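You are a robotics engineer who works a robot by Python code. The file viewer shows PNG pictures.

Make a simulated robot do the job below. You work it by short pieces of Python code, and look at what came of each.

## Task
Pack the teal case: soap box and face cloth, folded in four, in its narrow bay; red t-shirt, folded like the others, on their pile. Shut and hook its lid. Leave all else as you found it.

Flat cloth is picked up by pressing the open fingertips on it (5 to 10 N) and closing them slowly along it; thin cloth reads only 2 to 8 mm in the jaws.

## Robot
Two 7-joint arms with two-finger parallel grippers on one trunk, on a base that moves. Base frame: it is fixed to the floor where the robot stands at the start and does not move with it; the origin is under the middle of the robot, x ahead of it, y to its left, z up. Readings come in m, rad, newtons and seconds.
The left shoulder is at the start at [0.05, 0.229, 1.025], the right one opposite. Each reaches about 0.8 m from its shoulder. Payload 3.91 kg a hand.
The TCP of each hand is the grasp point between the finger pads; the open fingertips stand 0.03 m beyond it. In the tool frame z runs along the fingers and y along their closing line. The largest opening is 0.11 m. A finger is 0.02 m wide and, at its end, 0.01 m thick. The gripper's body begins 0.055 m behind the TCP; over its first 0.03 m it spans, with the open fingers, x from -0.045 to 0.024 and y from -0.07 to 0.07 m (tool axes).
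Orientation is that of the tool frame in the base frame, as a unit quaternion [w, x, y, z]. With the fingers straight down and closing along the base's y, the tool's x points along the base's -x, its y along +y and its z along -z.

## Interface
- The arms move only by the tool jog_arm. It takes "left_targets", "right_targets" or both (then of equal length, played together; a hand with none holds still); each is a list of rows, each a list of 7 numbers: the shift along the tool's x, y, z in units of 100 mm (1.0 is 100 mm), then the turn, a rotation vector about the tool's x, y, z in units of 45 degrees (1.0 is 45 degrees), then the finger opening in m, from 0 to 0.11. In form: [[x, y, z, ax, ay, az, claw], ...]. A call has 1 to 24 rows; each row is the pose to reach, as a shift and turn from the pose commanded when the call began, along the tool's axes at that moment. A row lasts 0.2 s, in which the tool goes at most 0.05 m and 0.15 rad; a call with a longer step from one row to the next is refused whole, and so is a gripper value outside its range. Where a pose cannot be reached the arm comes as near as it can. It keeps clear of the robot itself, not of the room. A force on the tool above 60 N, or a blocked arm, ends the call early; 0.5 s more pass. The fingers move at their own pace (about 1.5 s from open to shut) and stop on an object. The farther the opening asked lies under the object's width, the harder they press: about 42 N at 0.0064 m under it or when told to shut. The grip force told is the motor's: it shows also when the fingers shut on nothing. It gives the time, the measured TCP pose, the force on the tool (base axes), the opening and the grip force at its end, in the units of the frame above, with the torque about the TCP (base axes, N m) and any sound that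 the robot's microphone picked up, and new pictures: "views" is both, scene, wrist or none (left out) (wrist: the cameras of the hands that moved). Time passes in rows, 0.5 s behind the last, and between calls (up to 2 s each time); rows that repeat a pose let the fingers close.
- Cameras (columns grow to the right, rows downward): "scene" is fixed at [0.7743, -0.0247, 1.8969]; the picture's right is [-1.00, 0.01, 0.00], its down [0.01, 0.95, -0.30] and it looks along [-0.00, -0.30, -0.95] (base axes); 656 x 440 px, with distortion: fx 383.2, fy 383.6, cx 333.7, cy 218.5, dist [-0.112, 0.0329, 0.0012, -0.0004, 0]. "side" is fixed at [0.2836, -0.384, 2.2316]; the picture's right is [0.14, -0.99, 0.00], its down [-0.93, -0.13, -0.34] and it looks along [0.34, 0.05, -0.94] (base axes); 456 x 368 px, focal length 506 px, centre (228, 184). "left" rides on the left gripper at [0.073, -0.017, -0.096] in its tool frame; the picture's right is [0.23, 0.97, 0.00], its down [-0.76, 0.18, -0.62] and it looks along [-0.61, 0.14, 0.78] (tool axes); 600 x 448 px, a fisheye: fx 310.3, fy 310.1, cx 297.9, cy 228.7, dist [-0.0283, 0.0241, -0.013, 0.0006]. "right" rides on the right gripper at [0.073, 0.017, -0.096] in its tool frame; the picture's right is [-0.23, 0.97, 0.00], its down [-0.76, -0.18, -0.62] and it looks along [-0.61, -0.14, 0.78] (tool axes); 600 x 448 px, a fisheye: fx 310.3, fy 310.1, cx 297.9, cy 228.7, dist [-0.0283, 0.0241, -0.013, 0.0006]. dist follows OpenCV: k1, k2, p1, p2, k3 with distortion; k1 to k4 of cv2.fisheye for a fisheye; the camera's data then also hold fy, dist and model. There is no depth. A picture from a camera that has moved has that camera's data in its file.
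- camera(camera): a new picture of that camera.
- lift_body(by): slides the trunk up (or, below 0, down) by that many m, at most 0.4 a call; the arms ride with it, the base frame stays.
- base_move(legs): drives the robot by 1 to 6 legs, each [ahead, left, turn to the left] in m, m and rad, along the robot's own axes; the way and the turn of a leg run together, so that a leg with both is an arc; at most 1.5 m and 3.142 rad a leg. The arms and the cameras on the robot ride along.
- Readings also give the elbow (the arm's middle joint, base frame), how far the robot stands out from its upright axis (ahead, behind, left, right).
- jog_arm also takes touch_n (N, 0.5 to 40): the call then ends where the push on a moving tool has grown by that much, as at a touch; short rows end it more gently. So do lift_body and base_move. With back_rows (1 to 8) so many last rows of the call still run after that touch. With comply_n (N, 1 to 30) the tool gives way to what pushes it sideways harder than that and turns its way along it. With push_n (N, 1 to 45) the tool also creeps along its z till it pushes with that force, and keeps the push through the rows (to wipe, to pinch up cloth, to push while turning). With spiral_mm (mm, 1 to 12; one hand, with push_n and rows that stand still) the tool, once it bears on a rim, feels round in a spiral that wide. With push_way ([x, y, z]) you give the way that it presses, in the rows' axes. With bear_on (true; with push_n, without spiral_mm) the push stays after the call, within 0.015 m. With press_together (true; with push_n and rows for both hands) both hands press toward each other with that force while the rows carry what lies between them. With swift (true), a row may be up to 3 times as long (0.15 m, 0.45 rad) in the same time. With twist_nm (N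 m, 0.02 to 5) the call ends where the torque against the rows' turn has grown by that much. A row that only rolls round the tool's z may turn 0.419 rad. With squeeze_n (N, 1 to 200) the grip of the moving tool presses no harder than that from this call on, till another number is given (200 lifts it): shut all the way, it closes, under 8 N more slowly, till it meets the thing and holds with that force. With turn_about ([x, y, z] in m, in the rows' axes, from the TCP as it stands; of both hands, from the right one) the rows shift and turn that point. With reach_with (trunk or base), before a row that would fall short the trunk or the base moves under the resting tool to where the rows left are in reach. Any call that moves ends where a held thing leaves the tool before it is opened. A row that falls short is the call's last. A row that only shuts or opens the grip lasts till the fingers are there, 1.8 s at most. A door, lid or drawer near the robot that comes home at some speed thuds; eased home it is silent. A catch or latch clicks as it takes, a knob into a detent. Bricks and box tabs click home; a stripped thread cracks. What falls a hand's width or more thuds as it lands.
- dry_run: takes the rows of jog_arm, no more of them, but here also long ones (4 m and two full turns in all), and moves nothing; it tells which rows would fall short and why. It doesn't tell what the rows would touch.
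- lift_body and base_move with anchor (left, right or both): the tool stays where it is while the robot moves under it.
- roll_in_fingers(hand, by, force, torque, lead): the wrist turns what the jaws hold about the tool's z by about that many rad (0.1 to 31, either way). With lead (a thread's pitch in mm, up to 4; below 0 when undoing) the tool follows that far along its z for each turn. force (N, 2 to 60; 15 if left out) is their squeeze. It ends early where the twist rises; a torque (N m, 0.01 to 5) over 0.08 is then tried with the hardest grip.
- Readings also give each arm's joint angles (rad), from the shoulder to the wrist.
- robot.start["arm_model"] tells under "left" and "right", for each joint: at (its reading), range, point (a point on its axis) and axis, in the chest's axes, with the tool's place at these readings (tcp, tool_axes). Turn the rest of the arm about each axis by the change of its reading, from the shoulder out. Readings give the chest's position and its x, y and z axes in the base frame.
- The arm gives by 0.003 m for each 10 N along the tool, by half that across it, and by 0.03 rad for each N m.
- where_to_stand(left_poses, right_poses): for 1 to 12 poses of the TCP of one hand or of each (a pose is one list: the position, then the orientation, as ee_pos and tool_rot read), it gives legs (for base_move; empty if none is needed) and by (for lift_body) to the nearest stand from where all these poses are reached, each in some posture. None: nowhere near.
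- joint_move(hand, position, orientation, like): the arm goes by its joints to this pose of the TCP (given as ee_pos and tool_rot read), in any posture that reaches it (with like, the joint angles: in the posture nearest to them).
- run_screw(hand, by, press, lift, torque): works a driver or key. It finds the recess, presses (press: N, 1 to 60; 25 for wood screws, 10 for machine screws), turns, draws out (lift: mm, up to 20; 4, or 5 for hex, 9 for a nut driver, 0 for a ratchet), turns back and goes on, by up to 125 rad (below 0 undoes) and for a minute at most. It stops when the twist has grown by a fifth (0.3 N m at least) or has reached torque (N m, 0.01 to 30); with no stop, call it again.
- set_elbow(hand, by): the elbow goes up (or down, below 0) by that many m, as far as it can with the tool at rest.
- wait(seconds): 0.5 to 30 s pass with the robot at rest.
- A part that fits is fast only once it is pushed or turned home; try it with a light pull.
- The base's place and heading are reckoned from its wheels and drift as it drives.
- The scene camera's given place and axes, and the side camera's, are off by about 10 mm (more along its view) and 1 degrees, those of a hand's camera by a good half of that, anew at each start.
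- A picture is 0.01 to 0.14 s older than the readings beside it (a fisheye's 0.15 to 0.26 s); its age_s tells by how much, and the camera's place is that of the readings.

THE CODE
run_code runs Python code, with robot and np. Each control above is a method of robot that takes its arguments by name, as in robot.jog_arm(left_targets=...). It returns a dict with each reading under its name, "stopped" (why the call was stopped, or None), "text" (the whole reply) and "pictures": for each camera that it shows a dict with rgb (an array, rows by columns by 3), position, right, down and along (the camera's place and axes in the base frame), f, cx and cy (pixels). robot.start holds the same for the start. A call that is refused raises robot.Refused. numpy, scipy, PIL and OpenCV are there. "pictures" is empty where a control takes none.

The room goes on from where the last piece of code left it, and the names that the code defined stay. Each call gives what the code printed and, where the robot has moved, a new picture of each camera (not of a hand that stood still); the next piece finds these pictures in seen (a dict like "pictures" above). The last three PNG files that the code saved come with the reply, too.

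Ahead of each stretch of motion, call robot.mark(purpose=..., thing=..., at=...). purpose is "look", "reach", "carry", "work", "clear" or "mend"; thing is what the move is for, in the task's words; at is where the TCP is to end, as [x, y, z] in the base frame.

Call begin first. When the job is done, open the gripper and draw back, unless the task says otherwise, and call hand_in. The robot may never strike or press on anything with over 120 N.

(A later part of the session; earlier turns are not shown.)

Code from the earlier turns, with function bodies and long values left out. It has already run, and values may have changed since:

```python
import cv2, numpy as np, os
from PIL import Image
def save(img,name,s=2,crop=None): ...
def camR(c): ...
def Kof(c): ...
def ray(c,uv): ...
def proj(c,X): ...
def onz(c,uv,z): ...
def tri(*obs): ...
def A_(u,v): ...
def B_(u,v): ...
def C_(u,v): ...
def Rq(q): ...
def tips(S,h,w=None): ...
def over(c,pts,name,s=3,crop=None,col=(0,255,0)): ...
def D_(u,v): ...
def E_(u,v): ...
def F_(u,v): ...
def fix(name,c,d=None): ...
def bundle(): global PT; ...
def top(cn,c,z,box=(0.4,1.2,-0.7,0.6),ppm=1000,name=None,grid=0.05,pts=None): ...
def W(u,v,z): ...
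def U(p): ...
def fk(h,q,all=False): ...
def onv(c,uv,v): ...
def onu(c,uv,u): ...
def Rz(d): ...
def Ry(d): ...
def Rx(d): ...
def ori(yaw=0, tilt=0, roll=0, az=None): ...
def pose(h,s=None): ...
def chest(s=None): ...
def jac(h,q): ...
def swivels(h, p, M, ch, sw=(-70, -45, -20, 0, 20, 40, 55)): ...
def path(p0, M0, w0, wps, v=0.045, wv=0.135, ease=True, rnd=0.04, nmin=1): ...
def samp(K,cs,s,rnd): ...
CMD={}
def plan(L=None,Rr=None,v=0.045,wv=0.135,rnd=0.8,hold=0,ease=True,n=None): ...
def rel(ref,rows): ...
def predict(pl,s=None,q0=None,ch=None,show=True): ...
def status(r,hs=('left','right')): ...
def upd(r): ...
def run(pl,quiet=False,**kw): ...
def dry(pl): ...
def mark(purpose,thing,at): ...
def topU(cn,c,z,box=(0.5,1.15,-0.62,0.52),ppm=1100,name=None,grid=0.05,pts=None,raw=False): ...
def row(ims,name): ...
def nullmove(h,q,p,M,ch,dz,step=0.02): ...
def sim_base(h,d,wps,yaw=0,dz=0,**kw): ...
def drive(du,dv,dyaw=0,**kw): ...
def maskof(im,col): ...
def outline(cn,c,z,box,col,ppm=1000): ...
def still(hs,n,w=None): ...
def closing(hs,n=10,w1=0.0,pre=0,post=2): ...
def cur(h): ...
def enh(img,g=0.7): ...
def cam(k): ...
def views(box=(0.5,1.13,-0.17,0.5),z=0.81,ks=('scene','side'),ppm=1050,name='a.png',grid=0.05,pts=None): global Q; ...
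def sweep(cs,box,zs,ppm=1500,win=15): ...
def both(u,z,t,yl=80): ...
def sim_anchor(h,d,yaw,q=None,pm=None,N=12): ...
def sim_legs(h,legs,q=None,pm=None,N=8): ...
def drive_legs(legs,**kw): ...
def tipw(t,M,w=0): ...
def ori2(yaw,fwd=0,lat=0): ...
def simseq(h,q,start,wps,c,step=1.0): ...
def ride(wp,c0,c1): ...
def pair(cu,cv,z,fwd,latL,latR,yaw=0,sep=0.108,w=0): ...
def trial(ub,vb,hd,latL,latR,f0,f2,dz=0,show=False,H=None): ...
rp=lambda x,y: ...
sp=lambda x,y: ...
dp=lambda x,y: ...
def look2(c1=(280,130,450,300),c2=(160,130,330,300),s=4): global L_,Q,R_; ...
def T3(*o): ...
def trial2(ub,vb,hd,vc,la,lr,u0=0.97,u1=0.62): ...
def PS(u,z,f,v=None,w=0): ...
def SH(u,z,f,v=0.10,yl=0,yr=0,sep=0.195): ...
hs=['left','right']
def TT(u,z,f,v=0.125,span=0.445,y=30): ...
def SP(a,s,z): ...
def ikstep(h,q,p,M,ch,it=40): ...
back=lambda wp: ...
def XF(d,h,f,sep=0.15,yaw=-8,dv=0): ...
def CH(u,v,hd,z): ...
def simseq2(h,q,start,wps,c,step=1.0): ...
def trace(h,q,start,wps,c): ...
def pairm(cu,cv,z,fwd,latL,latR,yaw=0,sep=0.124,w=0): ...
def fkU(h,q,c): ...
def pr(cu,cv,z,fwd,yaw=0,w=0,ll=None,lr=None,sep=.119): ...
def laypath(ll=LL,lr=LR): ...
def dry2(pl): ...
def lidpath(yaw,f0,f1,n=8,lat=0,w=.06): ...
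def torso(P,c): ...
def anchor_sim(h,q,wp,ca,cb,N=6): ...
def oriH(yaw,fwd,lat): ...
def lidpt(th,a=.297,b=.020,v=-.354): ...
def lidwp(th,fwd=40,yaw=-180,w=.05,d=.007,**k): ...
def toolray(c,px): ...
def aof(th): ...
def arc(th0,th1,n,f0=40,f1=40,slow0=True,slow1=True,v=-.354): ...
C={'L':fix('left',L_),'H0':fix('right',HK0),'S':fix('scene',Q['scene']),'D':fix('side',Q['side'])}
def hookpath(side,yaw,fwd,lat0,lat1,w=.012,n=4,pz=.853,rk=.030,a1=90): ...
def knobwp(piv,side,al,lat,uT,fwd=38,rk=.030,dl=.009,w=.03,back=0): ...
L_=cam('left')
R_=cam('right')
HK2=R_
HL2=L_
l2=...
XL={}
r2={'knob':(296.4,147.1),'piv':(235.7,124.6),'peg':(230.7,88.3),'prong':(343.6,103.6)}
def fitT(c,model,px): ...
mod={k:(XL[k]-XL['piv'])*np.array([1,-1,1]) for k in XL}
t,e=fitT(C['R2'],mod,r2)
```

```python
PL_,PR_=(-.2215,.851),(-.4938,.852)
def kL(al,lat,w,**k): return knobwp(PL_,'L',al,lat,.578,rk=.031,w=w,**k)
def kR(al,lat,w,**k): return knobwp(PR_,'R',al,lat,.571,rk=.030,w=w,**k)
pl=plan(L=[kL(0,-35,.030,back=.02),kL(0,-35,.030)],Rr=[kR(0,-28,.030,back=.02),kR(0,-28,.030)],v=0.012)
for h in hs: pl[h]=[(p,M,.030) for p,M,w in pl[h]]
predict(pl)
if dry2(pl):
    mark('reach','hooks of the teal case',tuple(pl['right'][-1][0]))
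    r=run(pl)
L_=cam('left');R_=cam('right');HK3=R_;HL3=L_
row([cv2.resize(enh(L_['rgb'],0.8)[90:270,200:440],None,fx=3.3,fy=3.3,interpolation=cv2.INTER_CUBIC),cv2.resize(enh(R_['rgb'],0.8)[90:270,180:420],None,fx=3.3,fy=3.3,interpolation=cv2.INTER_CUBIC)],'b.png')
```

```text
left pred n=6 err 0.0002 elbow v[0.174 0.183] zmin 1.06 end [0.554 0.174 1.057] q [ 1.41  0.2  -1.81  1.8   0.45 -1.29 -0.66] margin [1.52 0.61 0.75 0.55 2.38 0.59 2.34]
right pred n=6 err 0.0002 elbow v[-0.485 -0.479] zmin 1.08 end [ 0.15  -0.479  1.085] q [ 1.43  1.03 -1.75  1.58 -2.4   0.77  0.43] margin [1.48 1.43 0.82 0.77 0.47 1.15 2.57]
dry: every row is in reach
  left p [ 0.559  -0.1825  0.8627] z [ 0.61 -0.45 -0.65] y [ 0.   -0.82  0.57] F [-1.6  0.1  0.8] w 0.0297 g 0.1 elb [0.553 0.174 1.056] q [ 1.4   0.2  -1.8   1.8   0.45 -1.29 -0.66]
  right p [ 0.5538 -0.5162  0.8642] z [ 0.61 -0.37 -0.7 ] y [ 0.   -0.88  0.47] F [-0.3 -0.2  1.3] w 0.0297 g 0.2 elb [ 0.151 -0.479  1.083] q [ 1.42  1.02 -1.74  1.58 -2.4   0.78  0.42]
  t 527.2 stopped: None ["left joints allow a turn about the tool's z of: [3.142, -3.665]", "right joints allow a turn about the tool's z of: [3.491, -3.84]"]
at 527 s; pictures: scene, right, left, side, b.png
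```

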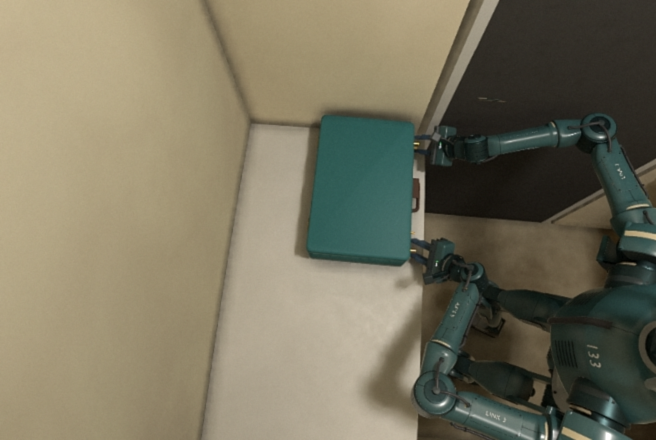

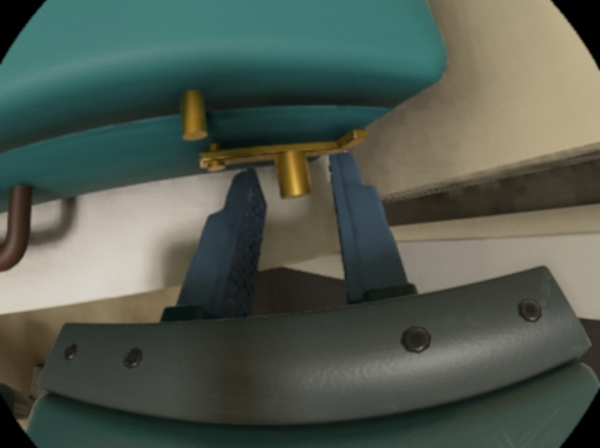

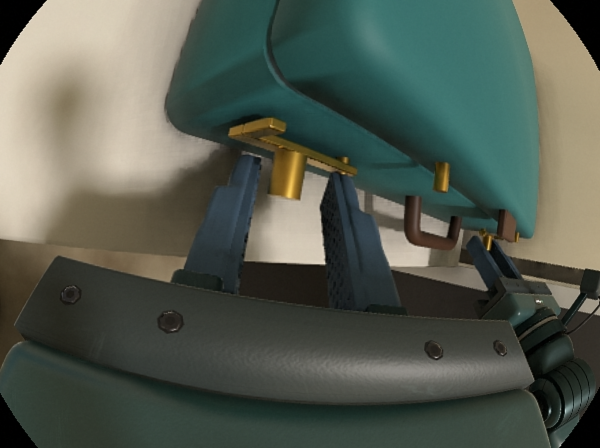

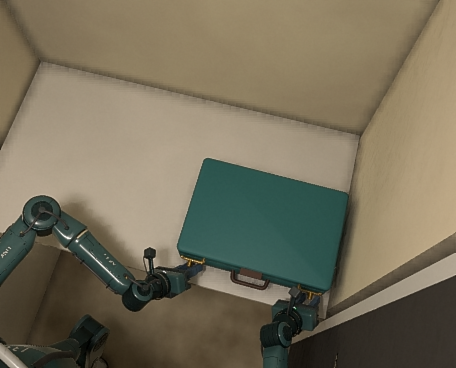

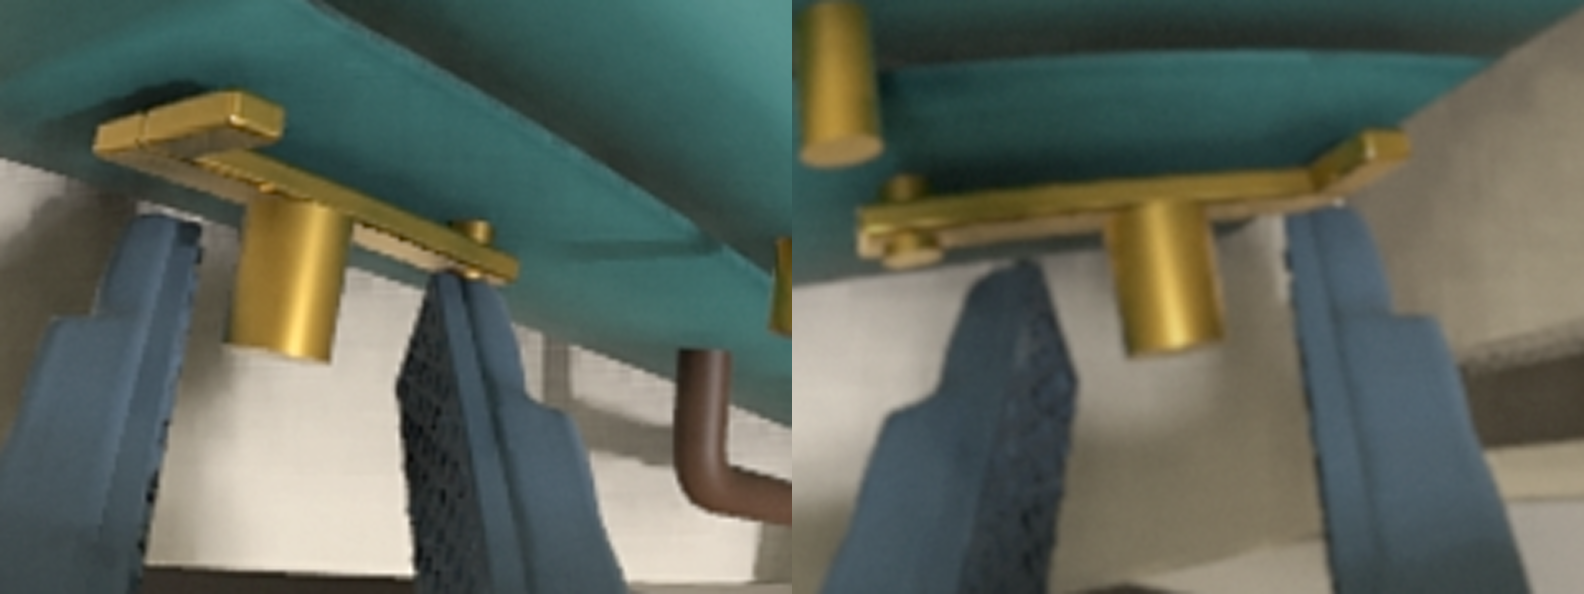

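```python
C['L3']=fix('left',HL3);C['R3']=fix('right',HK3)
for h,ka,kb,pp in(('left','L2','L3',{'knob':((294,144.3),(285.3,197.6)),'peg':((410.4,140.3),(441.5,190)),'prong':((290,91.4),(276,130))}),('right','R2','R3',{'knob':(r2['knob'],(296.1,196)),'piv':(r2['piv'],(216.4,167.9)),'peg':(r2['peg'],(195.2,135.5))})):
    p,M=pose(h)
    for k,(a,b) in pp.items():
        X,e=tri((C[ka],a),(C[kb],b));X=U(X);print(h,k,X.round(4),e,'tool',(M.T@(X-p)).round(4))
for h,k,a,b in(('left','L3',(200+230/3.3,90+345/3.3),(200+333/3.3,90+358/3.3)),('right','R3',(180+(1128-792)/3.3,90+352/3.3),(180+(1222-792)/3.3,90+340/3.3))):
    print(h,'dia',np.linalg.norm(onz(C[k],a,.852)-onz(C[k],b,.852)).round(4))
```

```text
left knob [ 0.5689 -0.1809  0.8618] [np.float64(0.0001), np.float64(0.0001)] tool [ 0.0079 -0.0018  0.0059]
left peg [ 0.5834 -0.2231  0.9032] [np.float64(0.0002), np.float64(0.0002)] tool [0.0253 0.0565 0.007 ]
left prong [ 0.5853 -0.1591  0.8786] [np.float64(0.0002), np.float64(0.0002)] tool [ 0.037  -0.01   -0.0048]
right knob [ 0.5652 -0.5209  0.8585] [np.float64(0.0002), np.float64(0.0002)] tool [0.0046 0.0014 0.0127]
right piv [ 0.5794 -0.4926  0.858 ] [np.float64(0.0002), np.float64(0.0002)] tool [ 0.0238 -0.0237  0.0112]
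right peg [ 0.5773 -0.4838  0.9001] [np.float64(0.0001), np.float64(0.0001)] tool [ 0.0474 -0.0115 -0.0226]
left dia 0.0166
right dia 0.0121
at 527 s; pictures: none, as the robot has not moved
```

```python
save(enh(L_['rgb'],0.7),'a.png',12,(455,205,535,285))
p,M=pose('right')
print('tool pts of right fingers, as the left camera should see them')
def proj(c,XU):
    d=camR(c).T@(W(*XU)-np.array(c['position']))
    return cv2.fisheye.projectPoints(d.reshape(1,1,3).astype(float),np.zeros(3),np.zeros(3),np.array([[310.3,0,297.9],[0,310.1,228.7],[0,0,1]]),np.array([-0.0283,0.0241,-0.013,0.0006]))[0].ravel()
for nm,t in(('inner far corner',(.01,-.015,.03)),('inner near corner',(-.01,-.015,.03)),('outer far corner',(.01,.015,.03))):
    print(nm,((proj(C['L3'],p+M@np.array(t))-[455,205])*12).round())
for nm,X in(('knob end new',(.5652,-.5209,.8585)),('knob end old',(.5667,-.5235,.853)),('peg new',(.5773,-.4838,.9001))):
    print(nm,((proj(C['L3'],X)-[455,205])*12).round())
```

```text
tool pts of right fingers, as the left camera should see them
inner far corner [196. 454.]
inner near corner [ 96. 588.]
outer far corner [363. 492.]
knob end new [334. 620.]
knob end old [296. 600.]
peg new [667. 541.]
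at 527 s; pictures: a.png
```

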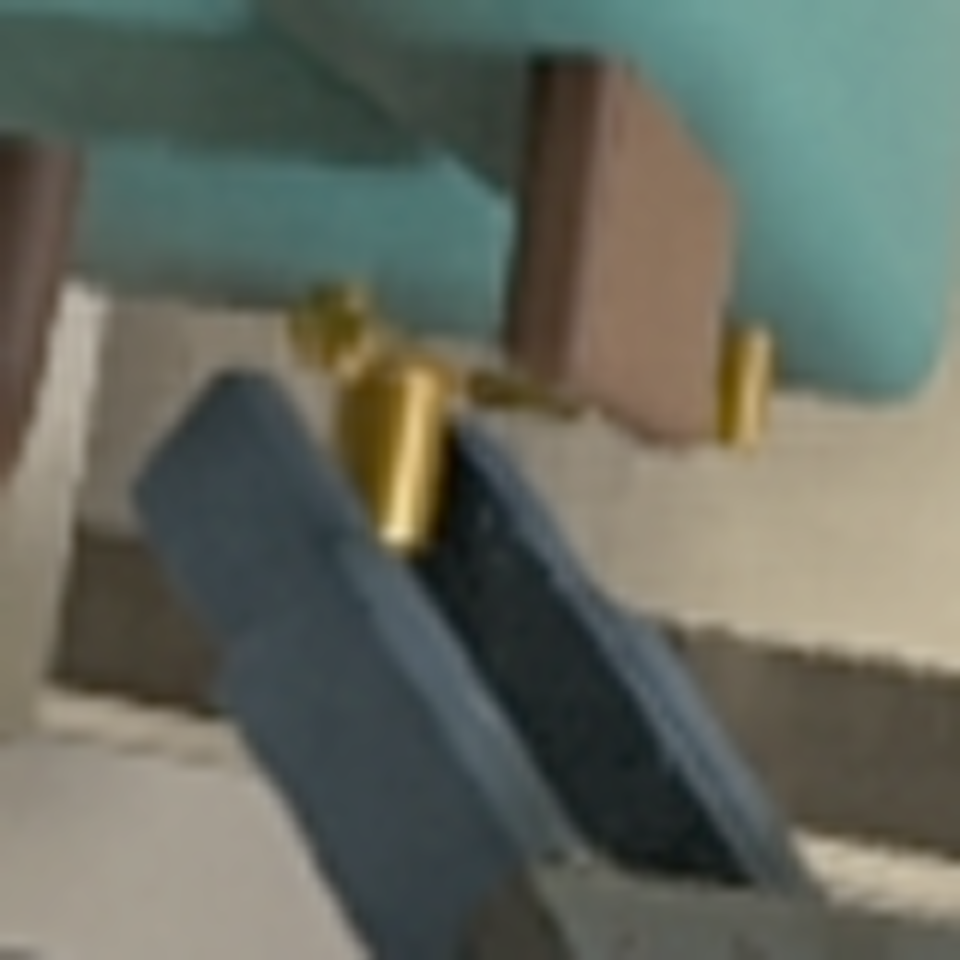

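```python
PL_,PR_=(-.215,.857),(-.4932,.856)
def kL(al,lat,w,**k): return knobwp(PL_,'L',al,lat,.575,rk=.0305,w=w,dl=.011,**k)
def kR(al,lat,w,**k): return knobwp(PR_,'R',al,lat,.570,rk=.0297,w=w,dl=.011,**k)
ws=(.026,.021,.016,.010,.004,.004)
pl={'left':[kL(0,-35,w) for w in ws],'right':[kR(0,-28,w) for w in ws]}
for h in hs: print(h,(pose(h)[1].T@(pl[h][0][0]-pose(h)[0])).round(4))
mark('reach','hooks of the teal case',tuple(pl['right'][-1][0]))
r=run(pl,squeeze_n=10)
def hookpics(name='b.png'):
    global L_,R_
    L_=cam('left');R_=cam('right')
    row([cv2.resize(enh(L_['rgb'],0.8)[70:270,180:440],None,fx=3,fy=3,interpolation=cv2.INTER_CUBIC),cv2.resize(enh(R_['rgb'],0.8)[70:270,160:420],None,fx=3,fy=3,interpolation=cv2.INTER_CUBIC)],name)
hookpics()
```

```text
left [ 0.0022 -0.0017 -0.0069]
right [-0.0004  0.0021 -0.0032]
  left p [ 0.5574 -0.1763  0.8671] z [ 0.61 -0.45 -0.65] y [ 0.   -0.82  0.57] F [-0.5  3.1  0.9] w 0.0125 g 12.1 elb [0.555 0.178 1.058] q [ 1.41  0.22 -1.8   1.83  0.46 -1.31 -0.66]
  right p [ 0.5528 -0.5165  0.8668] z [ 0.61 -0.37 -0.7 ] y [ 0.   -0.88  0.47] F [ 0.2 -0.2  1.1] w 0.0125 g 12.8 elb [ 0.15  -0.479  1.084] q [ 1.43  1.03 -1.73  1.58 -2.39  0.78  0.41]
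  t 529.1 stopped: None ["left joints allow a turn about the tool's z of: [3.142, -3.665]", "right joints allow a turn about the tool's z of: [3.491, -3.84]"]
at 529 s; pictures: scene, right, left, side, b.png
```

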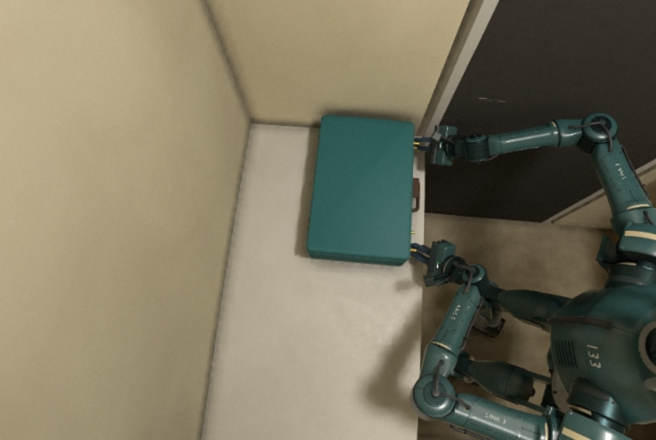

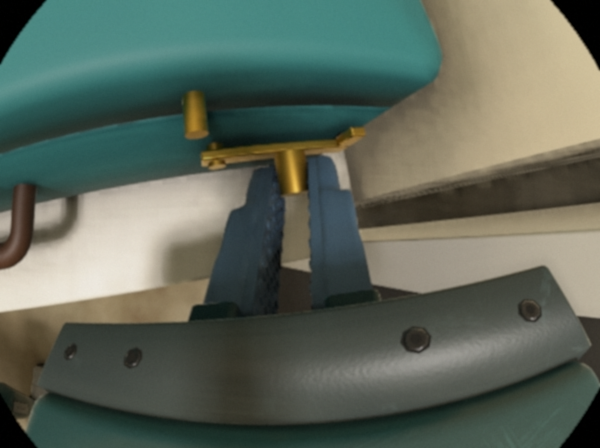

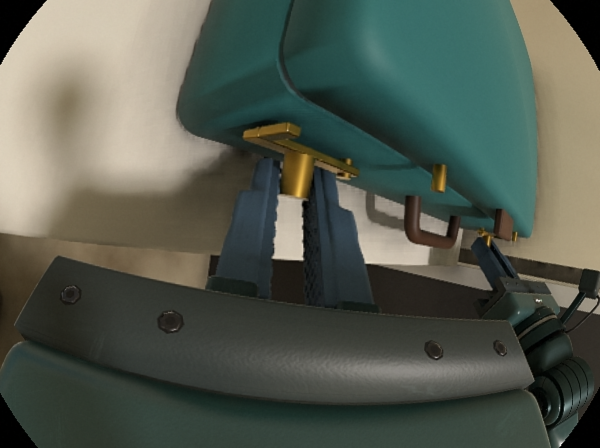

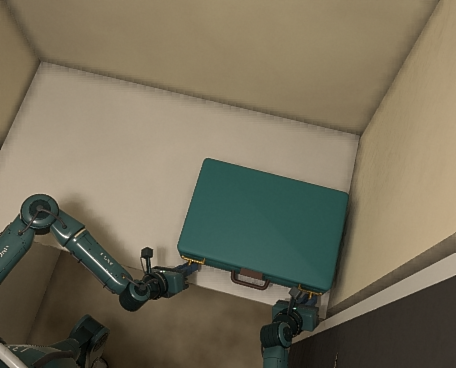

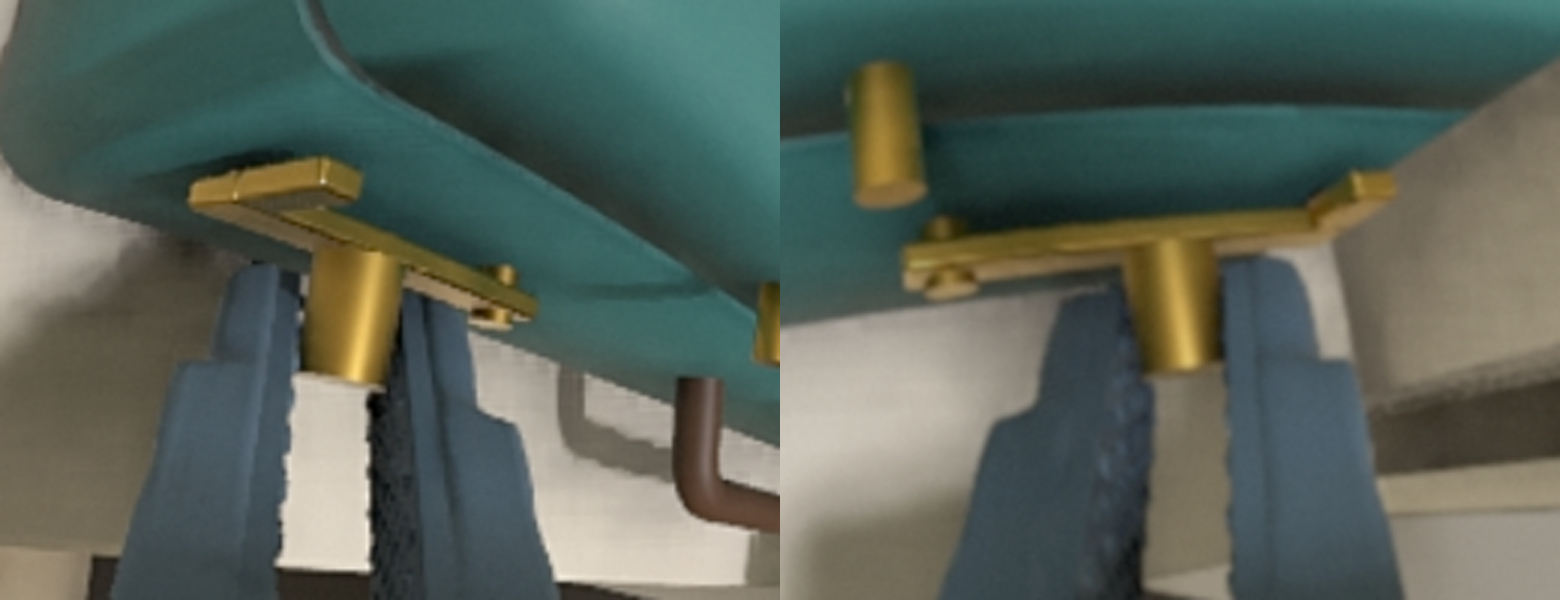

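```python
def latL(a): return -35+35*a/92
def latR(a): return -28-5*a/92
als=[3,9,17,26,35,44,53,61,67,70]
pl={'left':[kL(a,latL(a),.004) for a in als],'right':[kR(a,latR(a),.004) for a in als]}
predict(pl)
if dry2(pl):
    mark('work','hooks of the teal case',tuple(pl['right'][-1][0]))
    r=run(pl)
hookpics()
```

```text
left pred n=10 err 0.0001 elbow v[0.100 0.176] zmin 1.06 end [0.53  0.1   1.103] q [ 1.55 -0.05 -1.76  1.52  0.9  -1.54 -1.07] margin [1.41 0.36 0.77 0.69 1.96 0.46 1.94]
right pred n=10 err 0.0000 elbow v[-0.480 -0.479] zmin 1.08 end [ 0.149 -0.48   1.092] q [ 1.47  1.04 -1.72  1.69 -2.46  0.91  0.46] margin [1.5  1.44 0.83 0.82 0.4  1.1  2.54]
dry: every row is in reach
  left p [ 0.5567 -0.2016  0.8974] z [ 0.62 -0.11 -0.78] y [ 0.   -0.99  0.14] F [-0.9  2.2  0.5] w 0.0125 g 12.2 elb [0.53  0.101 1.101] q [ 1.55 -0.04 -1.76  1.52  0.89 -1.55 -1.07]
  right p [ 0.5533 -0.4988  0.896 ] z [ 0.62 -0.42 -0.67] y [-0.   -0.85  0.53] F [ 0.1 -3.9  2.3] w 0.0128 g 12.5 elb [ 0.151 -0.48   1.094] q [ 1.49  1.03 -1.74  1.68 -2.46  0.91  0.46]
  t 531.5 stopped: None ["left joints allow a turn about the tool's z of: [2.094, -4.887]", "right joints allow a turn about the tool's z of: [3.316, -3.84]"]
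at 532 s; pictures: scene, right, left, side, b.png
```

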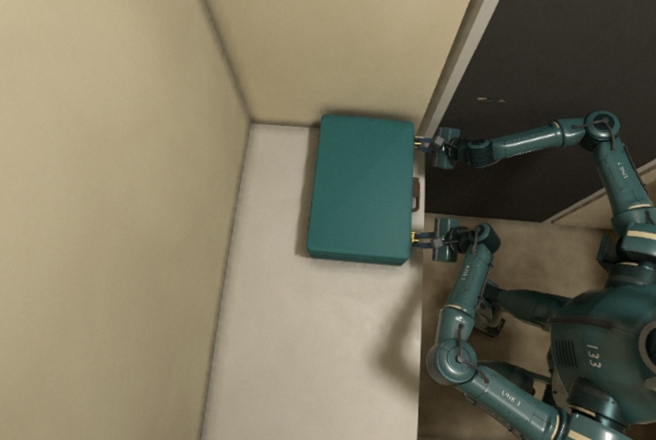

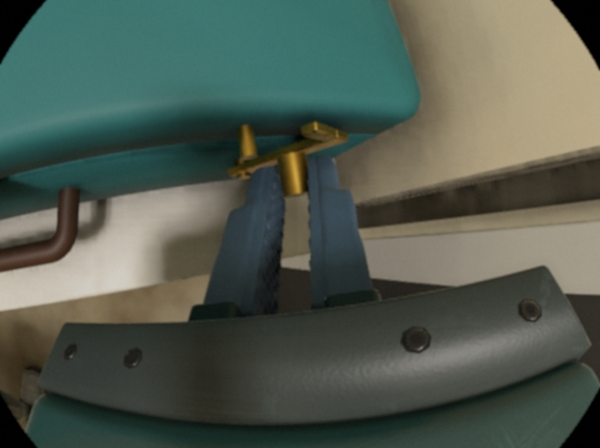

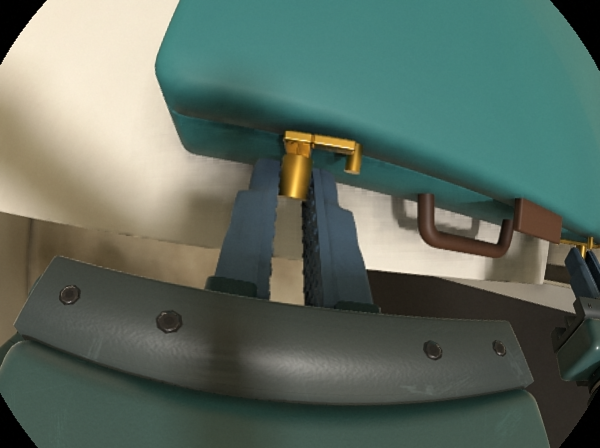

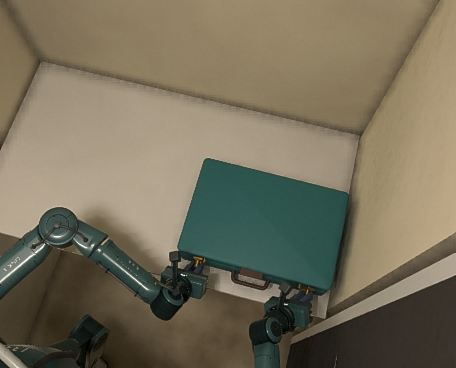

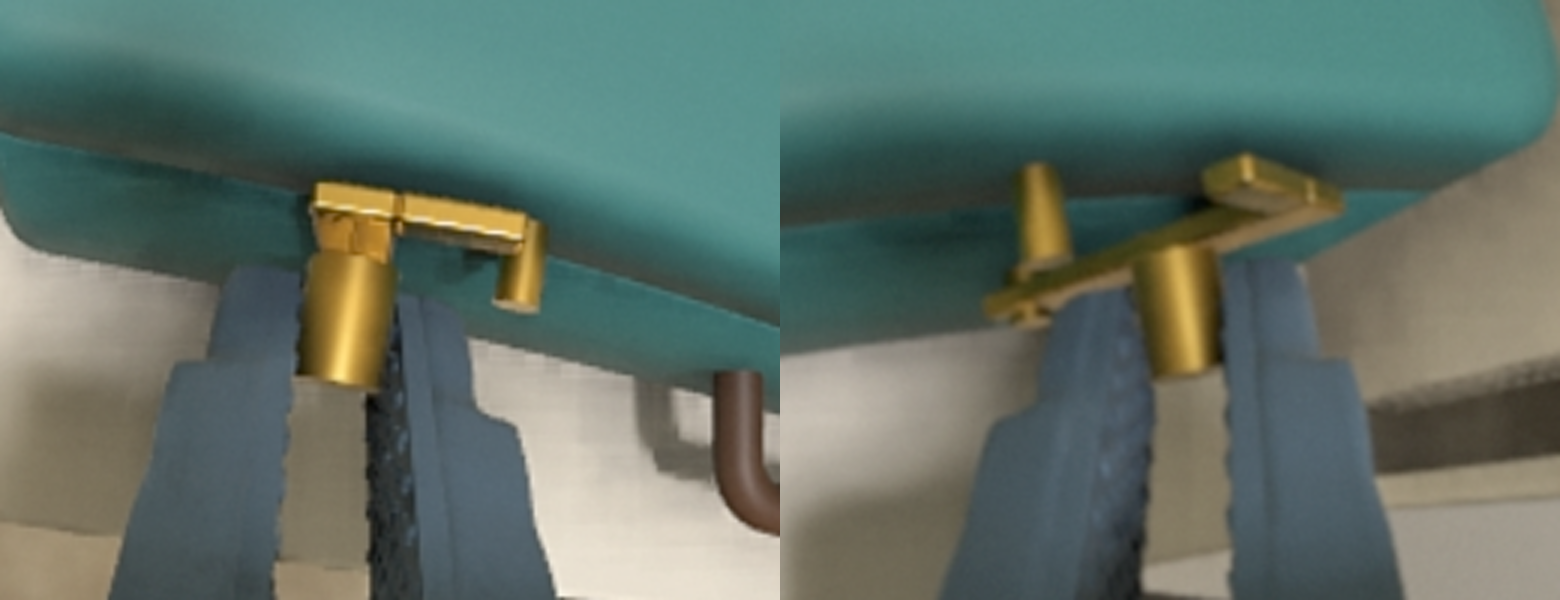

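```python
aL=np.linspace(70,99,9)[1:];aR=np.linspace(70,106,9)[1:]
pl={'left':[kL(a,latL(a),.004) for a in aL],'right':[kR(a,latR(a),.004) for a in aR]}
predict(pl)
if dry2(pl):
    mark('work','hooks of the teal case',tuple(pl['right'][-1][0]))
    r=run(pl,touch_n=7)
    print([l for l in r['text'].split('\n') if 'heard' in l or 'stop' in l or 'touch' in l])
hookpics()
```

```text
left pred n=8 err 0.0001 elbow v[0.061 0.096] zmin 1.10 end [0.505 0.061 1.106] q [ 1.56 -0.19 -1.77  1.29  1.   -1.63 -1.25] margin [1.41 0.21 0.8  1.02 1.86 0.38 1.75]
right pred n=8 err 0.0000 elbow v[-0.480 -0.479] zmin 1.09 end [ 0.155 -0.479  1.093] q [ 1.48  1.01 -1.74  1.74 -2.53  0.97  0.53] margin [1.48 1.41 0.82 0.77 0.34 1.04 2.47]
dry: every row is in reach
  left p [ 0.5565 -0.2119  0.8993] z [ 0.61 -0.   -0.79] y [ 0.01 -1.    0.01] F [-3.   1.7 -1.1] w 0.0125 g 11.6 elb [0.514 0.073 1.108] q [ 1.57 -0.14 -1.77  1.37  1.   -1.6  -1.18]
  right p [ 0.5522 -0.4844  0.9012] z [ 0.62 -0.42 -0.66] y [-0.   -0.84  0.54] F [-0.2  1.8  1. ] w 0.0128 g 7.5 elb [ 0.151 -0.48   1.093] q [ 1.48  1.03 -1.73  1.73 -2.5   0.94  0.5 ]
  t 533.5 stopped: stopped in row 7 (left hand): the force on the tool changed by as much as was asked; the commanded pose now lies on the row's line, as far along as the tool got ["left joints allow a turn about the tool's z of: [1.92, -4.887]", "right joints allow a turn about the tool's z of: [3.316, -3.84]", "stopped in row 7 (left hand): the force on the tool changed by as much as was asked; the commanded pose now lies on the row's line, as far along as the tool got"]
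["stopped in row 7 (left hand): the force on the tool changed by as much as was asked; the commanded pose now lies on the row's line, as far along as the tool got"]
at 534 s; pictures: scene, right, left, side, b.png
```

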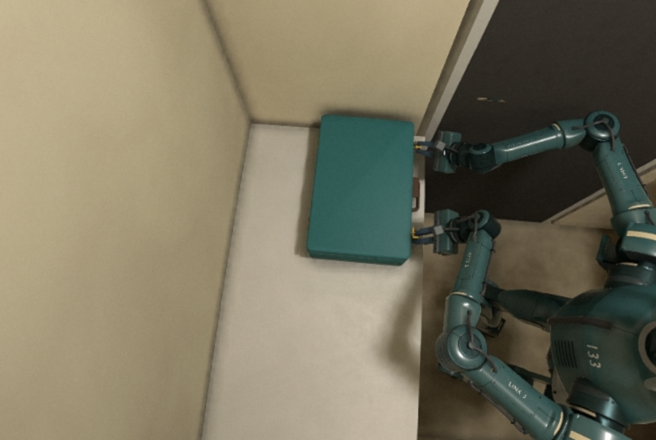

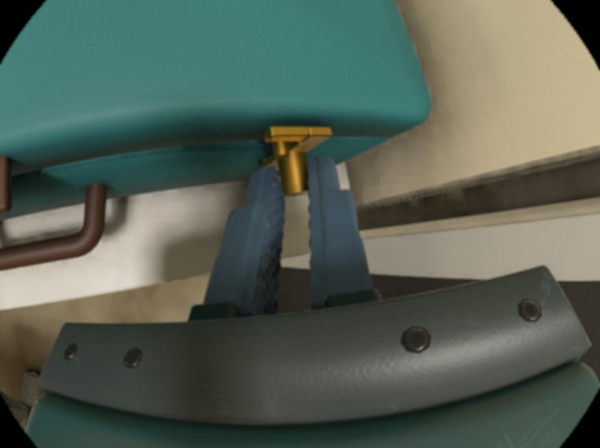

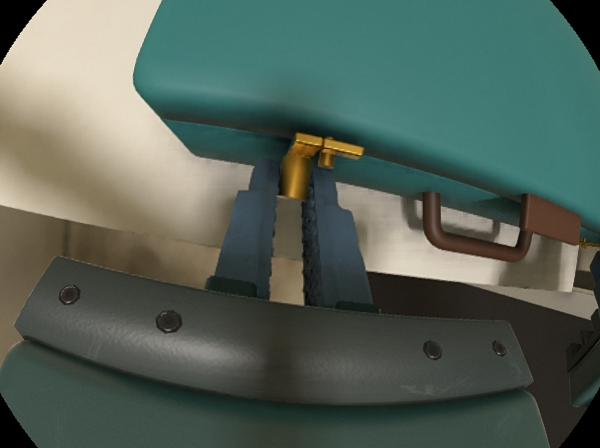

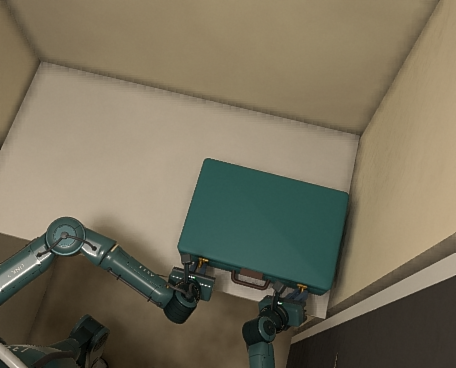

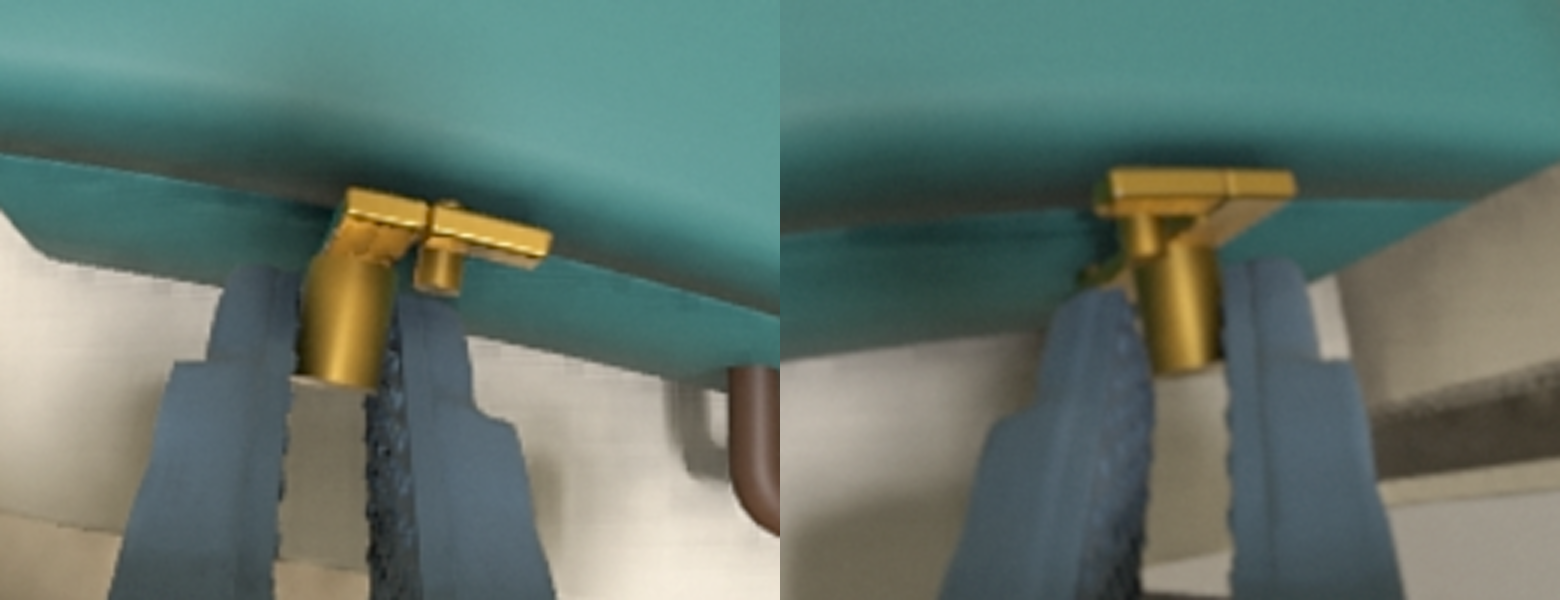

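```python
p,M=pose('right')
pl={'right':[(p+np.array([0,d,-.1*d]),M,.004) for d in(.0015,.003,.0045,.006,.0075)]}
mark('work','hooks of the teal case',tuple(pl['right'][-1][0]))
r=run(pl,touch_n=9)
hookpics()
```

```text
right p [ 0.5524 -0.4822  0.901 ] z [ 0.62 -0.44 -0.64] y [-0.02 -0.83  0.55] F [ 2.1 -8.   4.8] w 0.0128 g 8.3 elb [ 0.152 -0.479  1.092] q [ 1.48  1.02 -1.73  1.74 -2.53  0.97  0.52]
  t 534.8 stopped: None ["right joints allow a turn about the tool's z of: [3.142, -4.014]"]
at 535 s; pictures: scene, side, b.png
```

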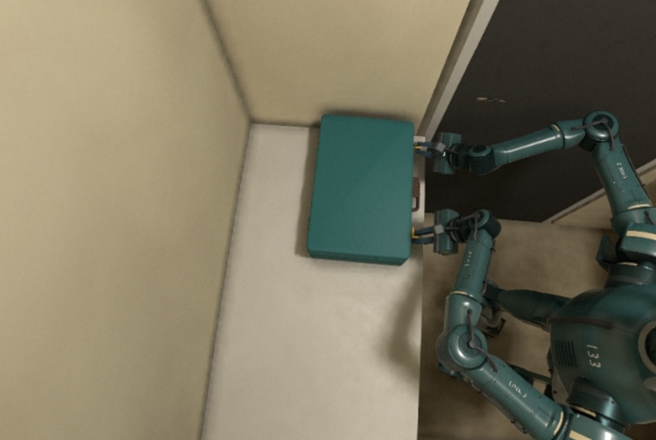

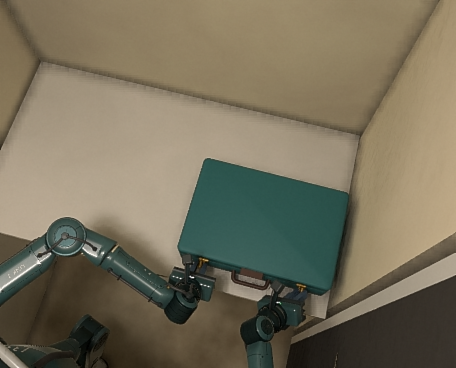

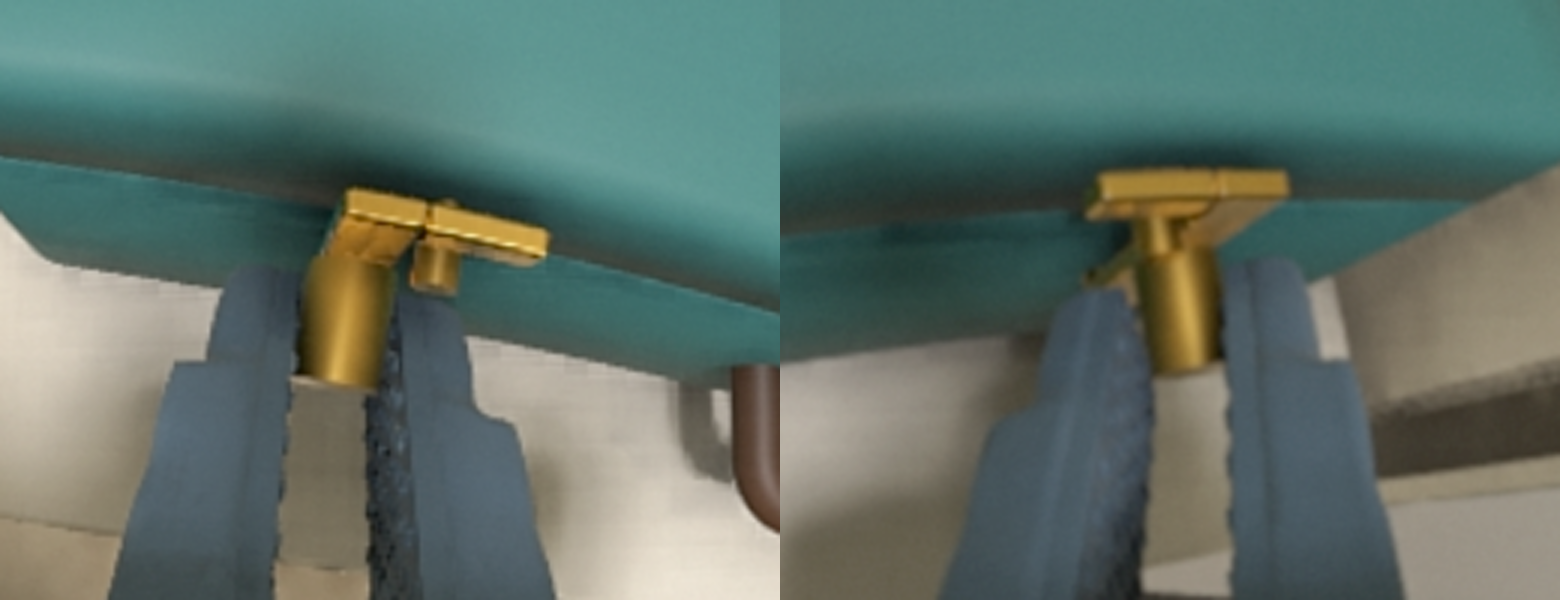

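```python
pl={}
for h in hs:
    p,M=pose(h);CMD[h]=CMD[h] if CMD[h][0] is not None else (None,None,.004)
    rows=[(p,M,.018),(p,M,.028),(p,M,.030)]
    side=np.array([0,.035 if h=='left' else 0,0])
    for d,w,s in((.006,.03,0),(.02,.034,0),(.04,.045,.1),(.062,.058,.4),(.082,.07,.75),(.095,.07,1),):
        rows.append((p-d*M[:,2]+s*side,M,w))
    pl[h]=rows
predict(pl)
if dry2(pl):
    mark('clear','hooks of the teal case',tuple(pl['right'][-1][0]))
    r=run(pl)
L_=cam('left');R_=cam('right')
row([enh(L_['rgb'],0.8),enh(R_['rgb'],0.8)],'b.png')
views(box=(0.5,0.95,-0.62,-0.1),z=0.88,ks=('scene','side'),ppm=1450,name='c.png')
```

```text
left pred n=9 err 0.0002 elbow v[0.071 0.087] zmin 1.11 end [0.52  0.087 1.149] q [ 1.7  -0.09 -1.64  1.65  1.12 -1.82 -1.07] margin [1.27 0.25 0.79 0.87 1.74 0.18 1.81]
right pred n=9 err 0.0002 elbow v[-0.487 -0.479] zmin 1.09 end [ 0.105 -0.487  1.112] q [ 1.59  1.18 -1.69  2.08 -2.46  1.18  0.54] margin [1.38 1.38 0.84 0.43 0.33 0.82 2.47]
dry: every row is in reach
  left p [ 0.4976 -0.1763  0.9742] z [ 0.62  0.   -0.79] y [ 0. -1.  0.] F [-0.1 -0.1  0.4] w 0.0695 g 0.1 elb [0.519 0.088 1.163] q [ 1.75 -0.09 -1.68  1.66  1.17 -1.78 -1.04]
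  right p [ 0.4939 -0.4391  0.9632] z [ 0.62 -0.43 -0.65] y [-0.   -0.84  0.55] F [-0.1 -0.3  1.1] w 0.0697 g 0.1 elb [ 0.106 -0.487  1.11 ] q [ 1.58  1.18 -1.66  2.08 -2.44  1.18  0.52]
  t 537.9 stopped: None ["left joints allow a turn about the tool's z of: [1.92, -4.189]", "right joints allow a turn about the tool's z of: [2.618, -3.84]"]
at 538 s; pictures: scene, right, left, side, b.png, c.png
```

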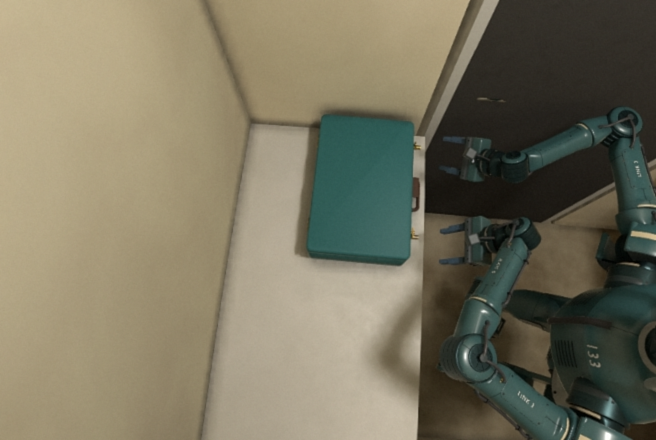

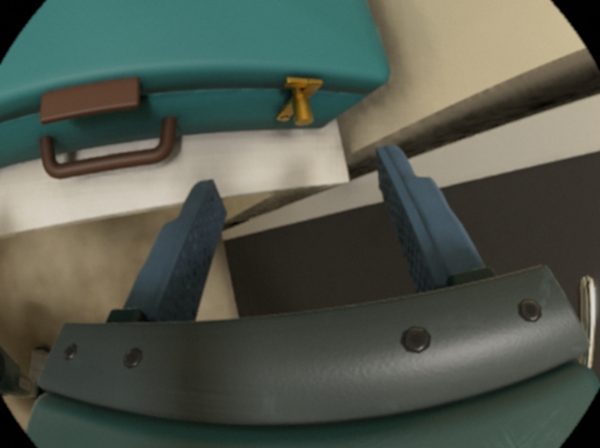

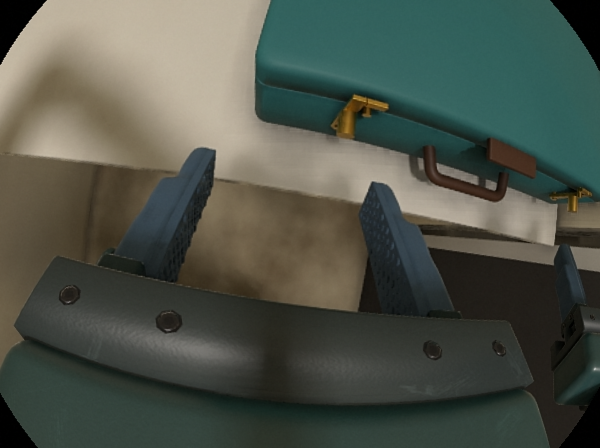

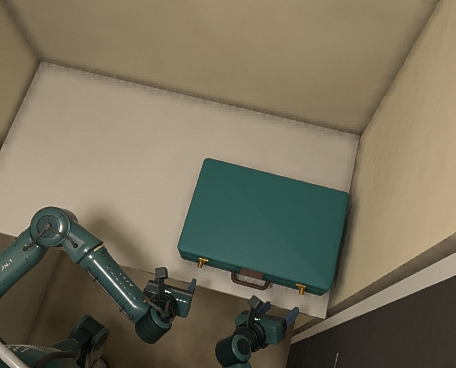

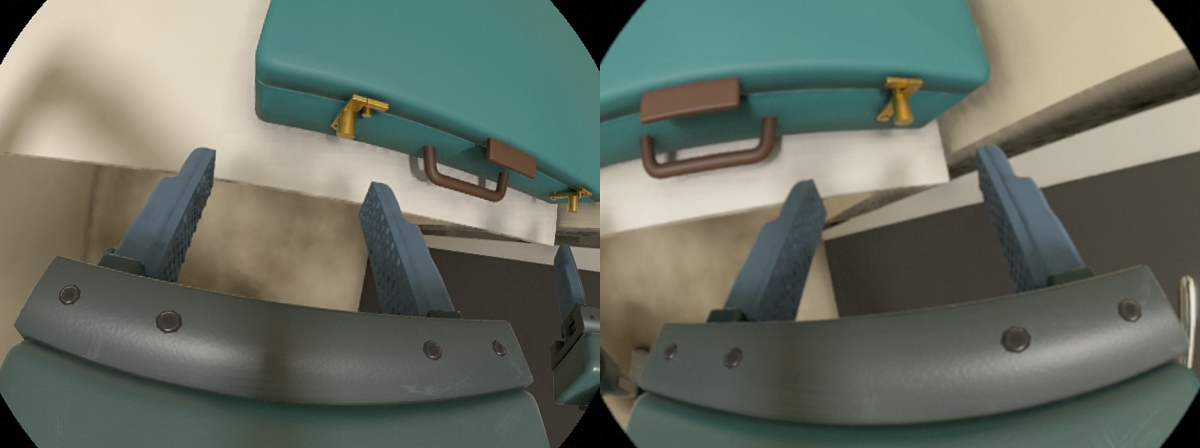

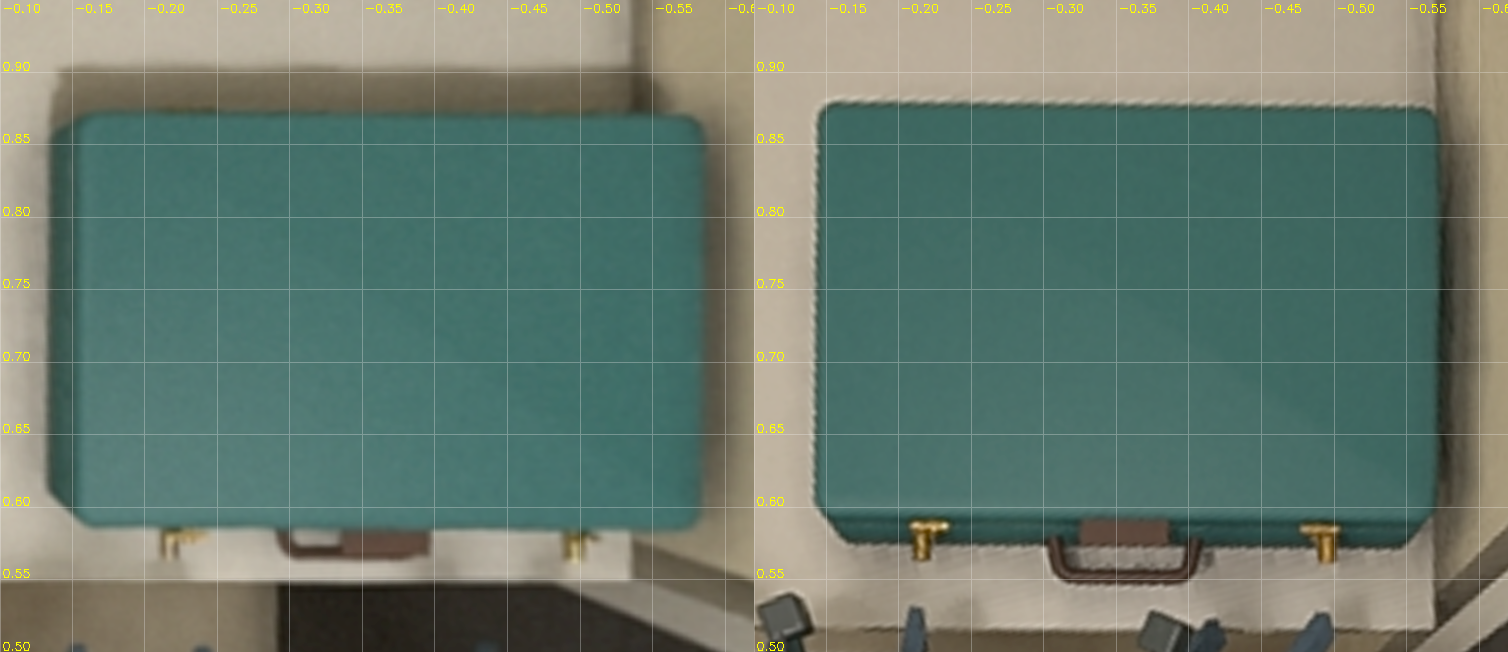

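```python
r=upd(robot.wait(seconds=2))
L_=cam('left');R_=cam('right');Q={k:cam(k) for k in('scene','side')}
row([cv2.resize(enh(L_['rgb'],0.8)[75:155,315:405],None,fx=8,fy=8,interpolation=cv2.INTER_CUBIC),cv2.resize(enh(R_['rgb'],0.8)[60:140,255:345],None,fx=8,fy=8,interpolation=cv2.INTER_CUBIC)],'a.png')
P0=robot.start['pictures']
Image.fromarray(np.vstack([np.hstack([P0['scene']['rgb'],Q['scene']['rgb']]),np.pad(np.hstack([P0['side']['rgb'],Q['side']['rgb']]),((0,0),(0,400),(0,0)))])).save('b.png')
```

```text
at 540 s; pictures: scene, side, a.png, b.png
```

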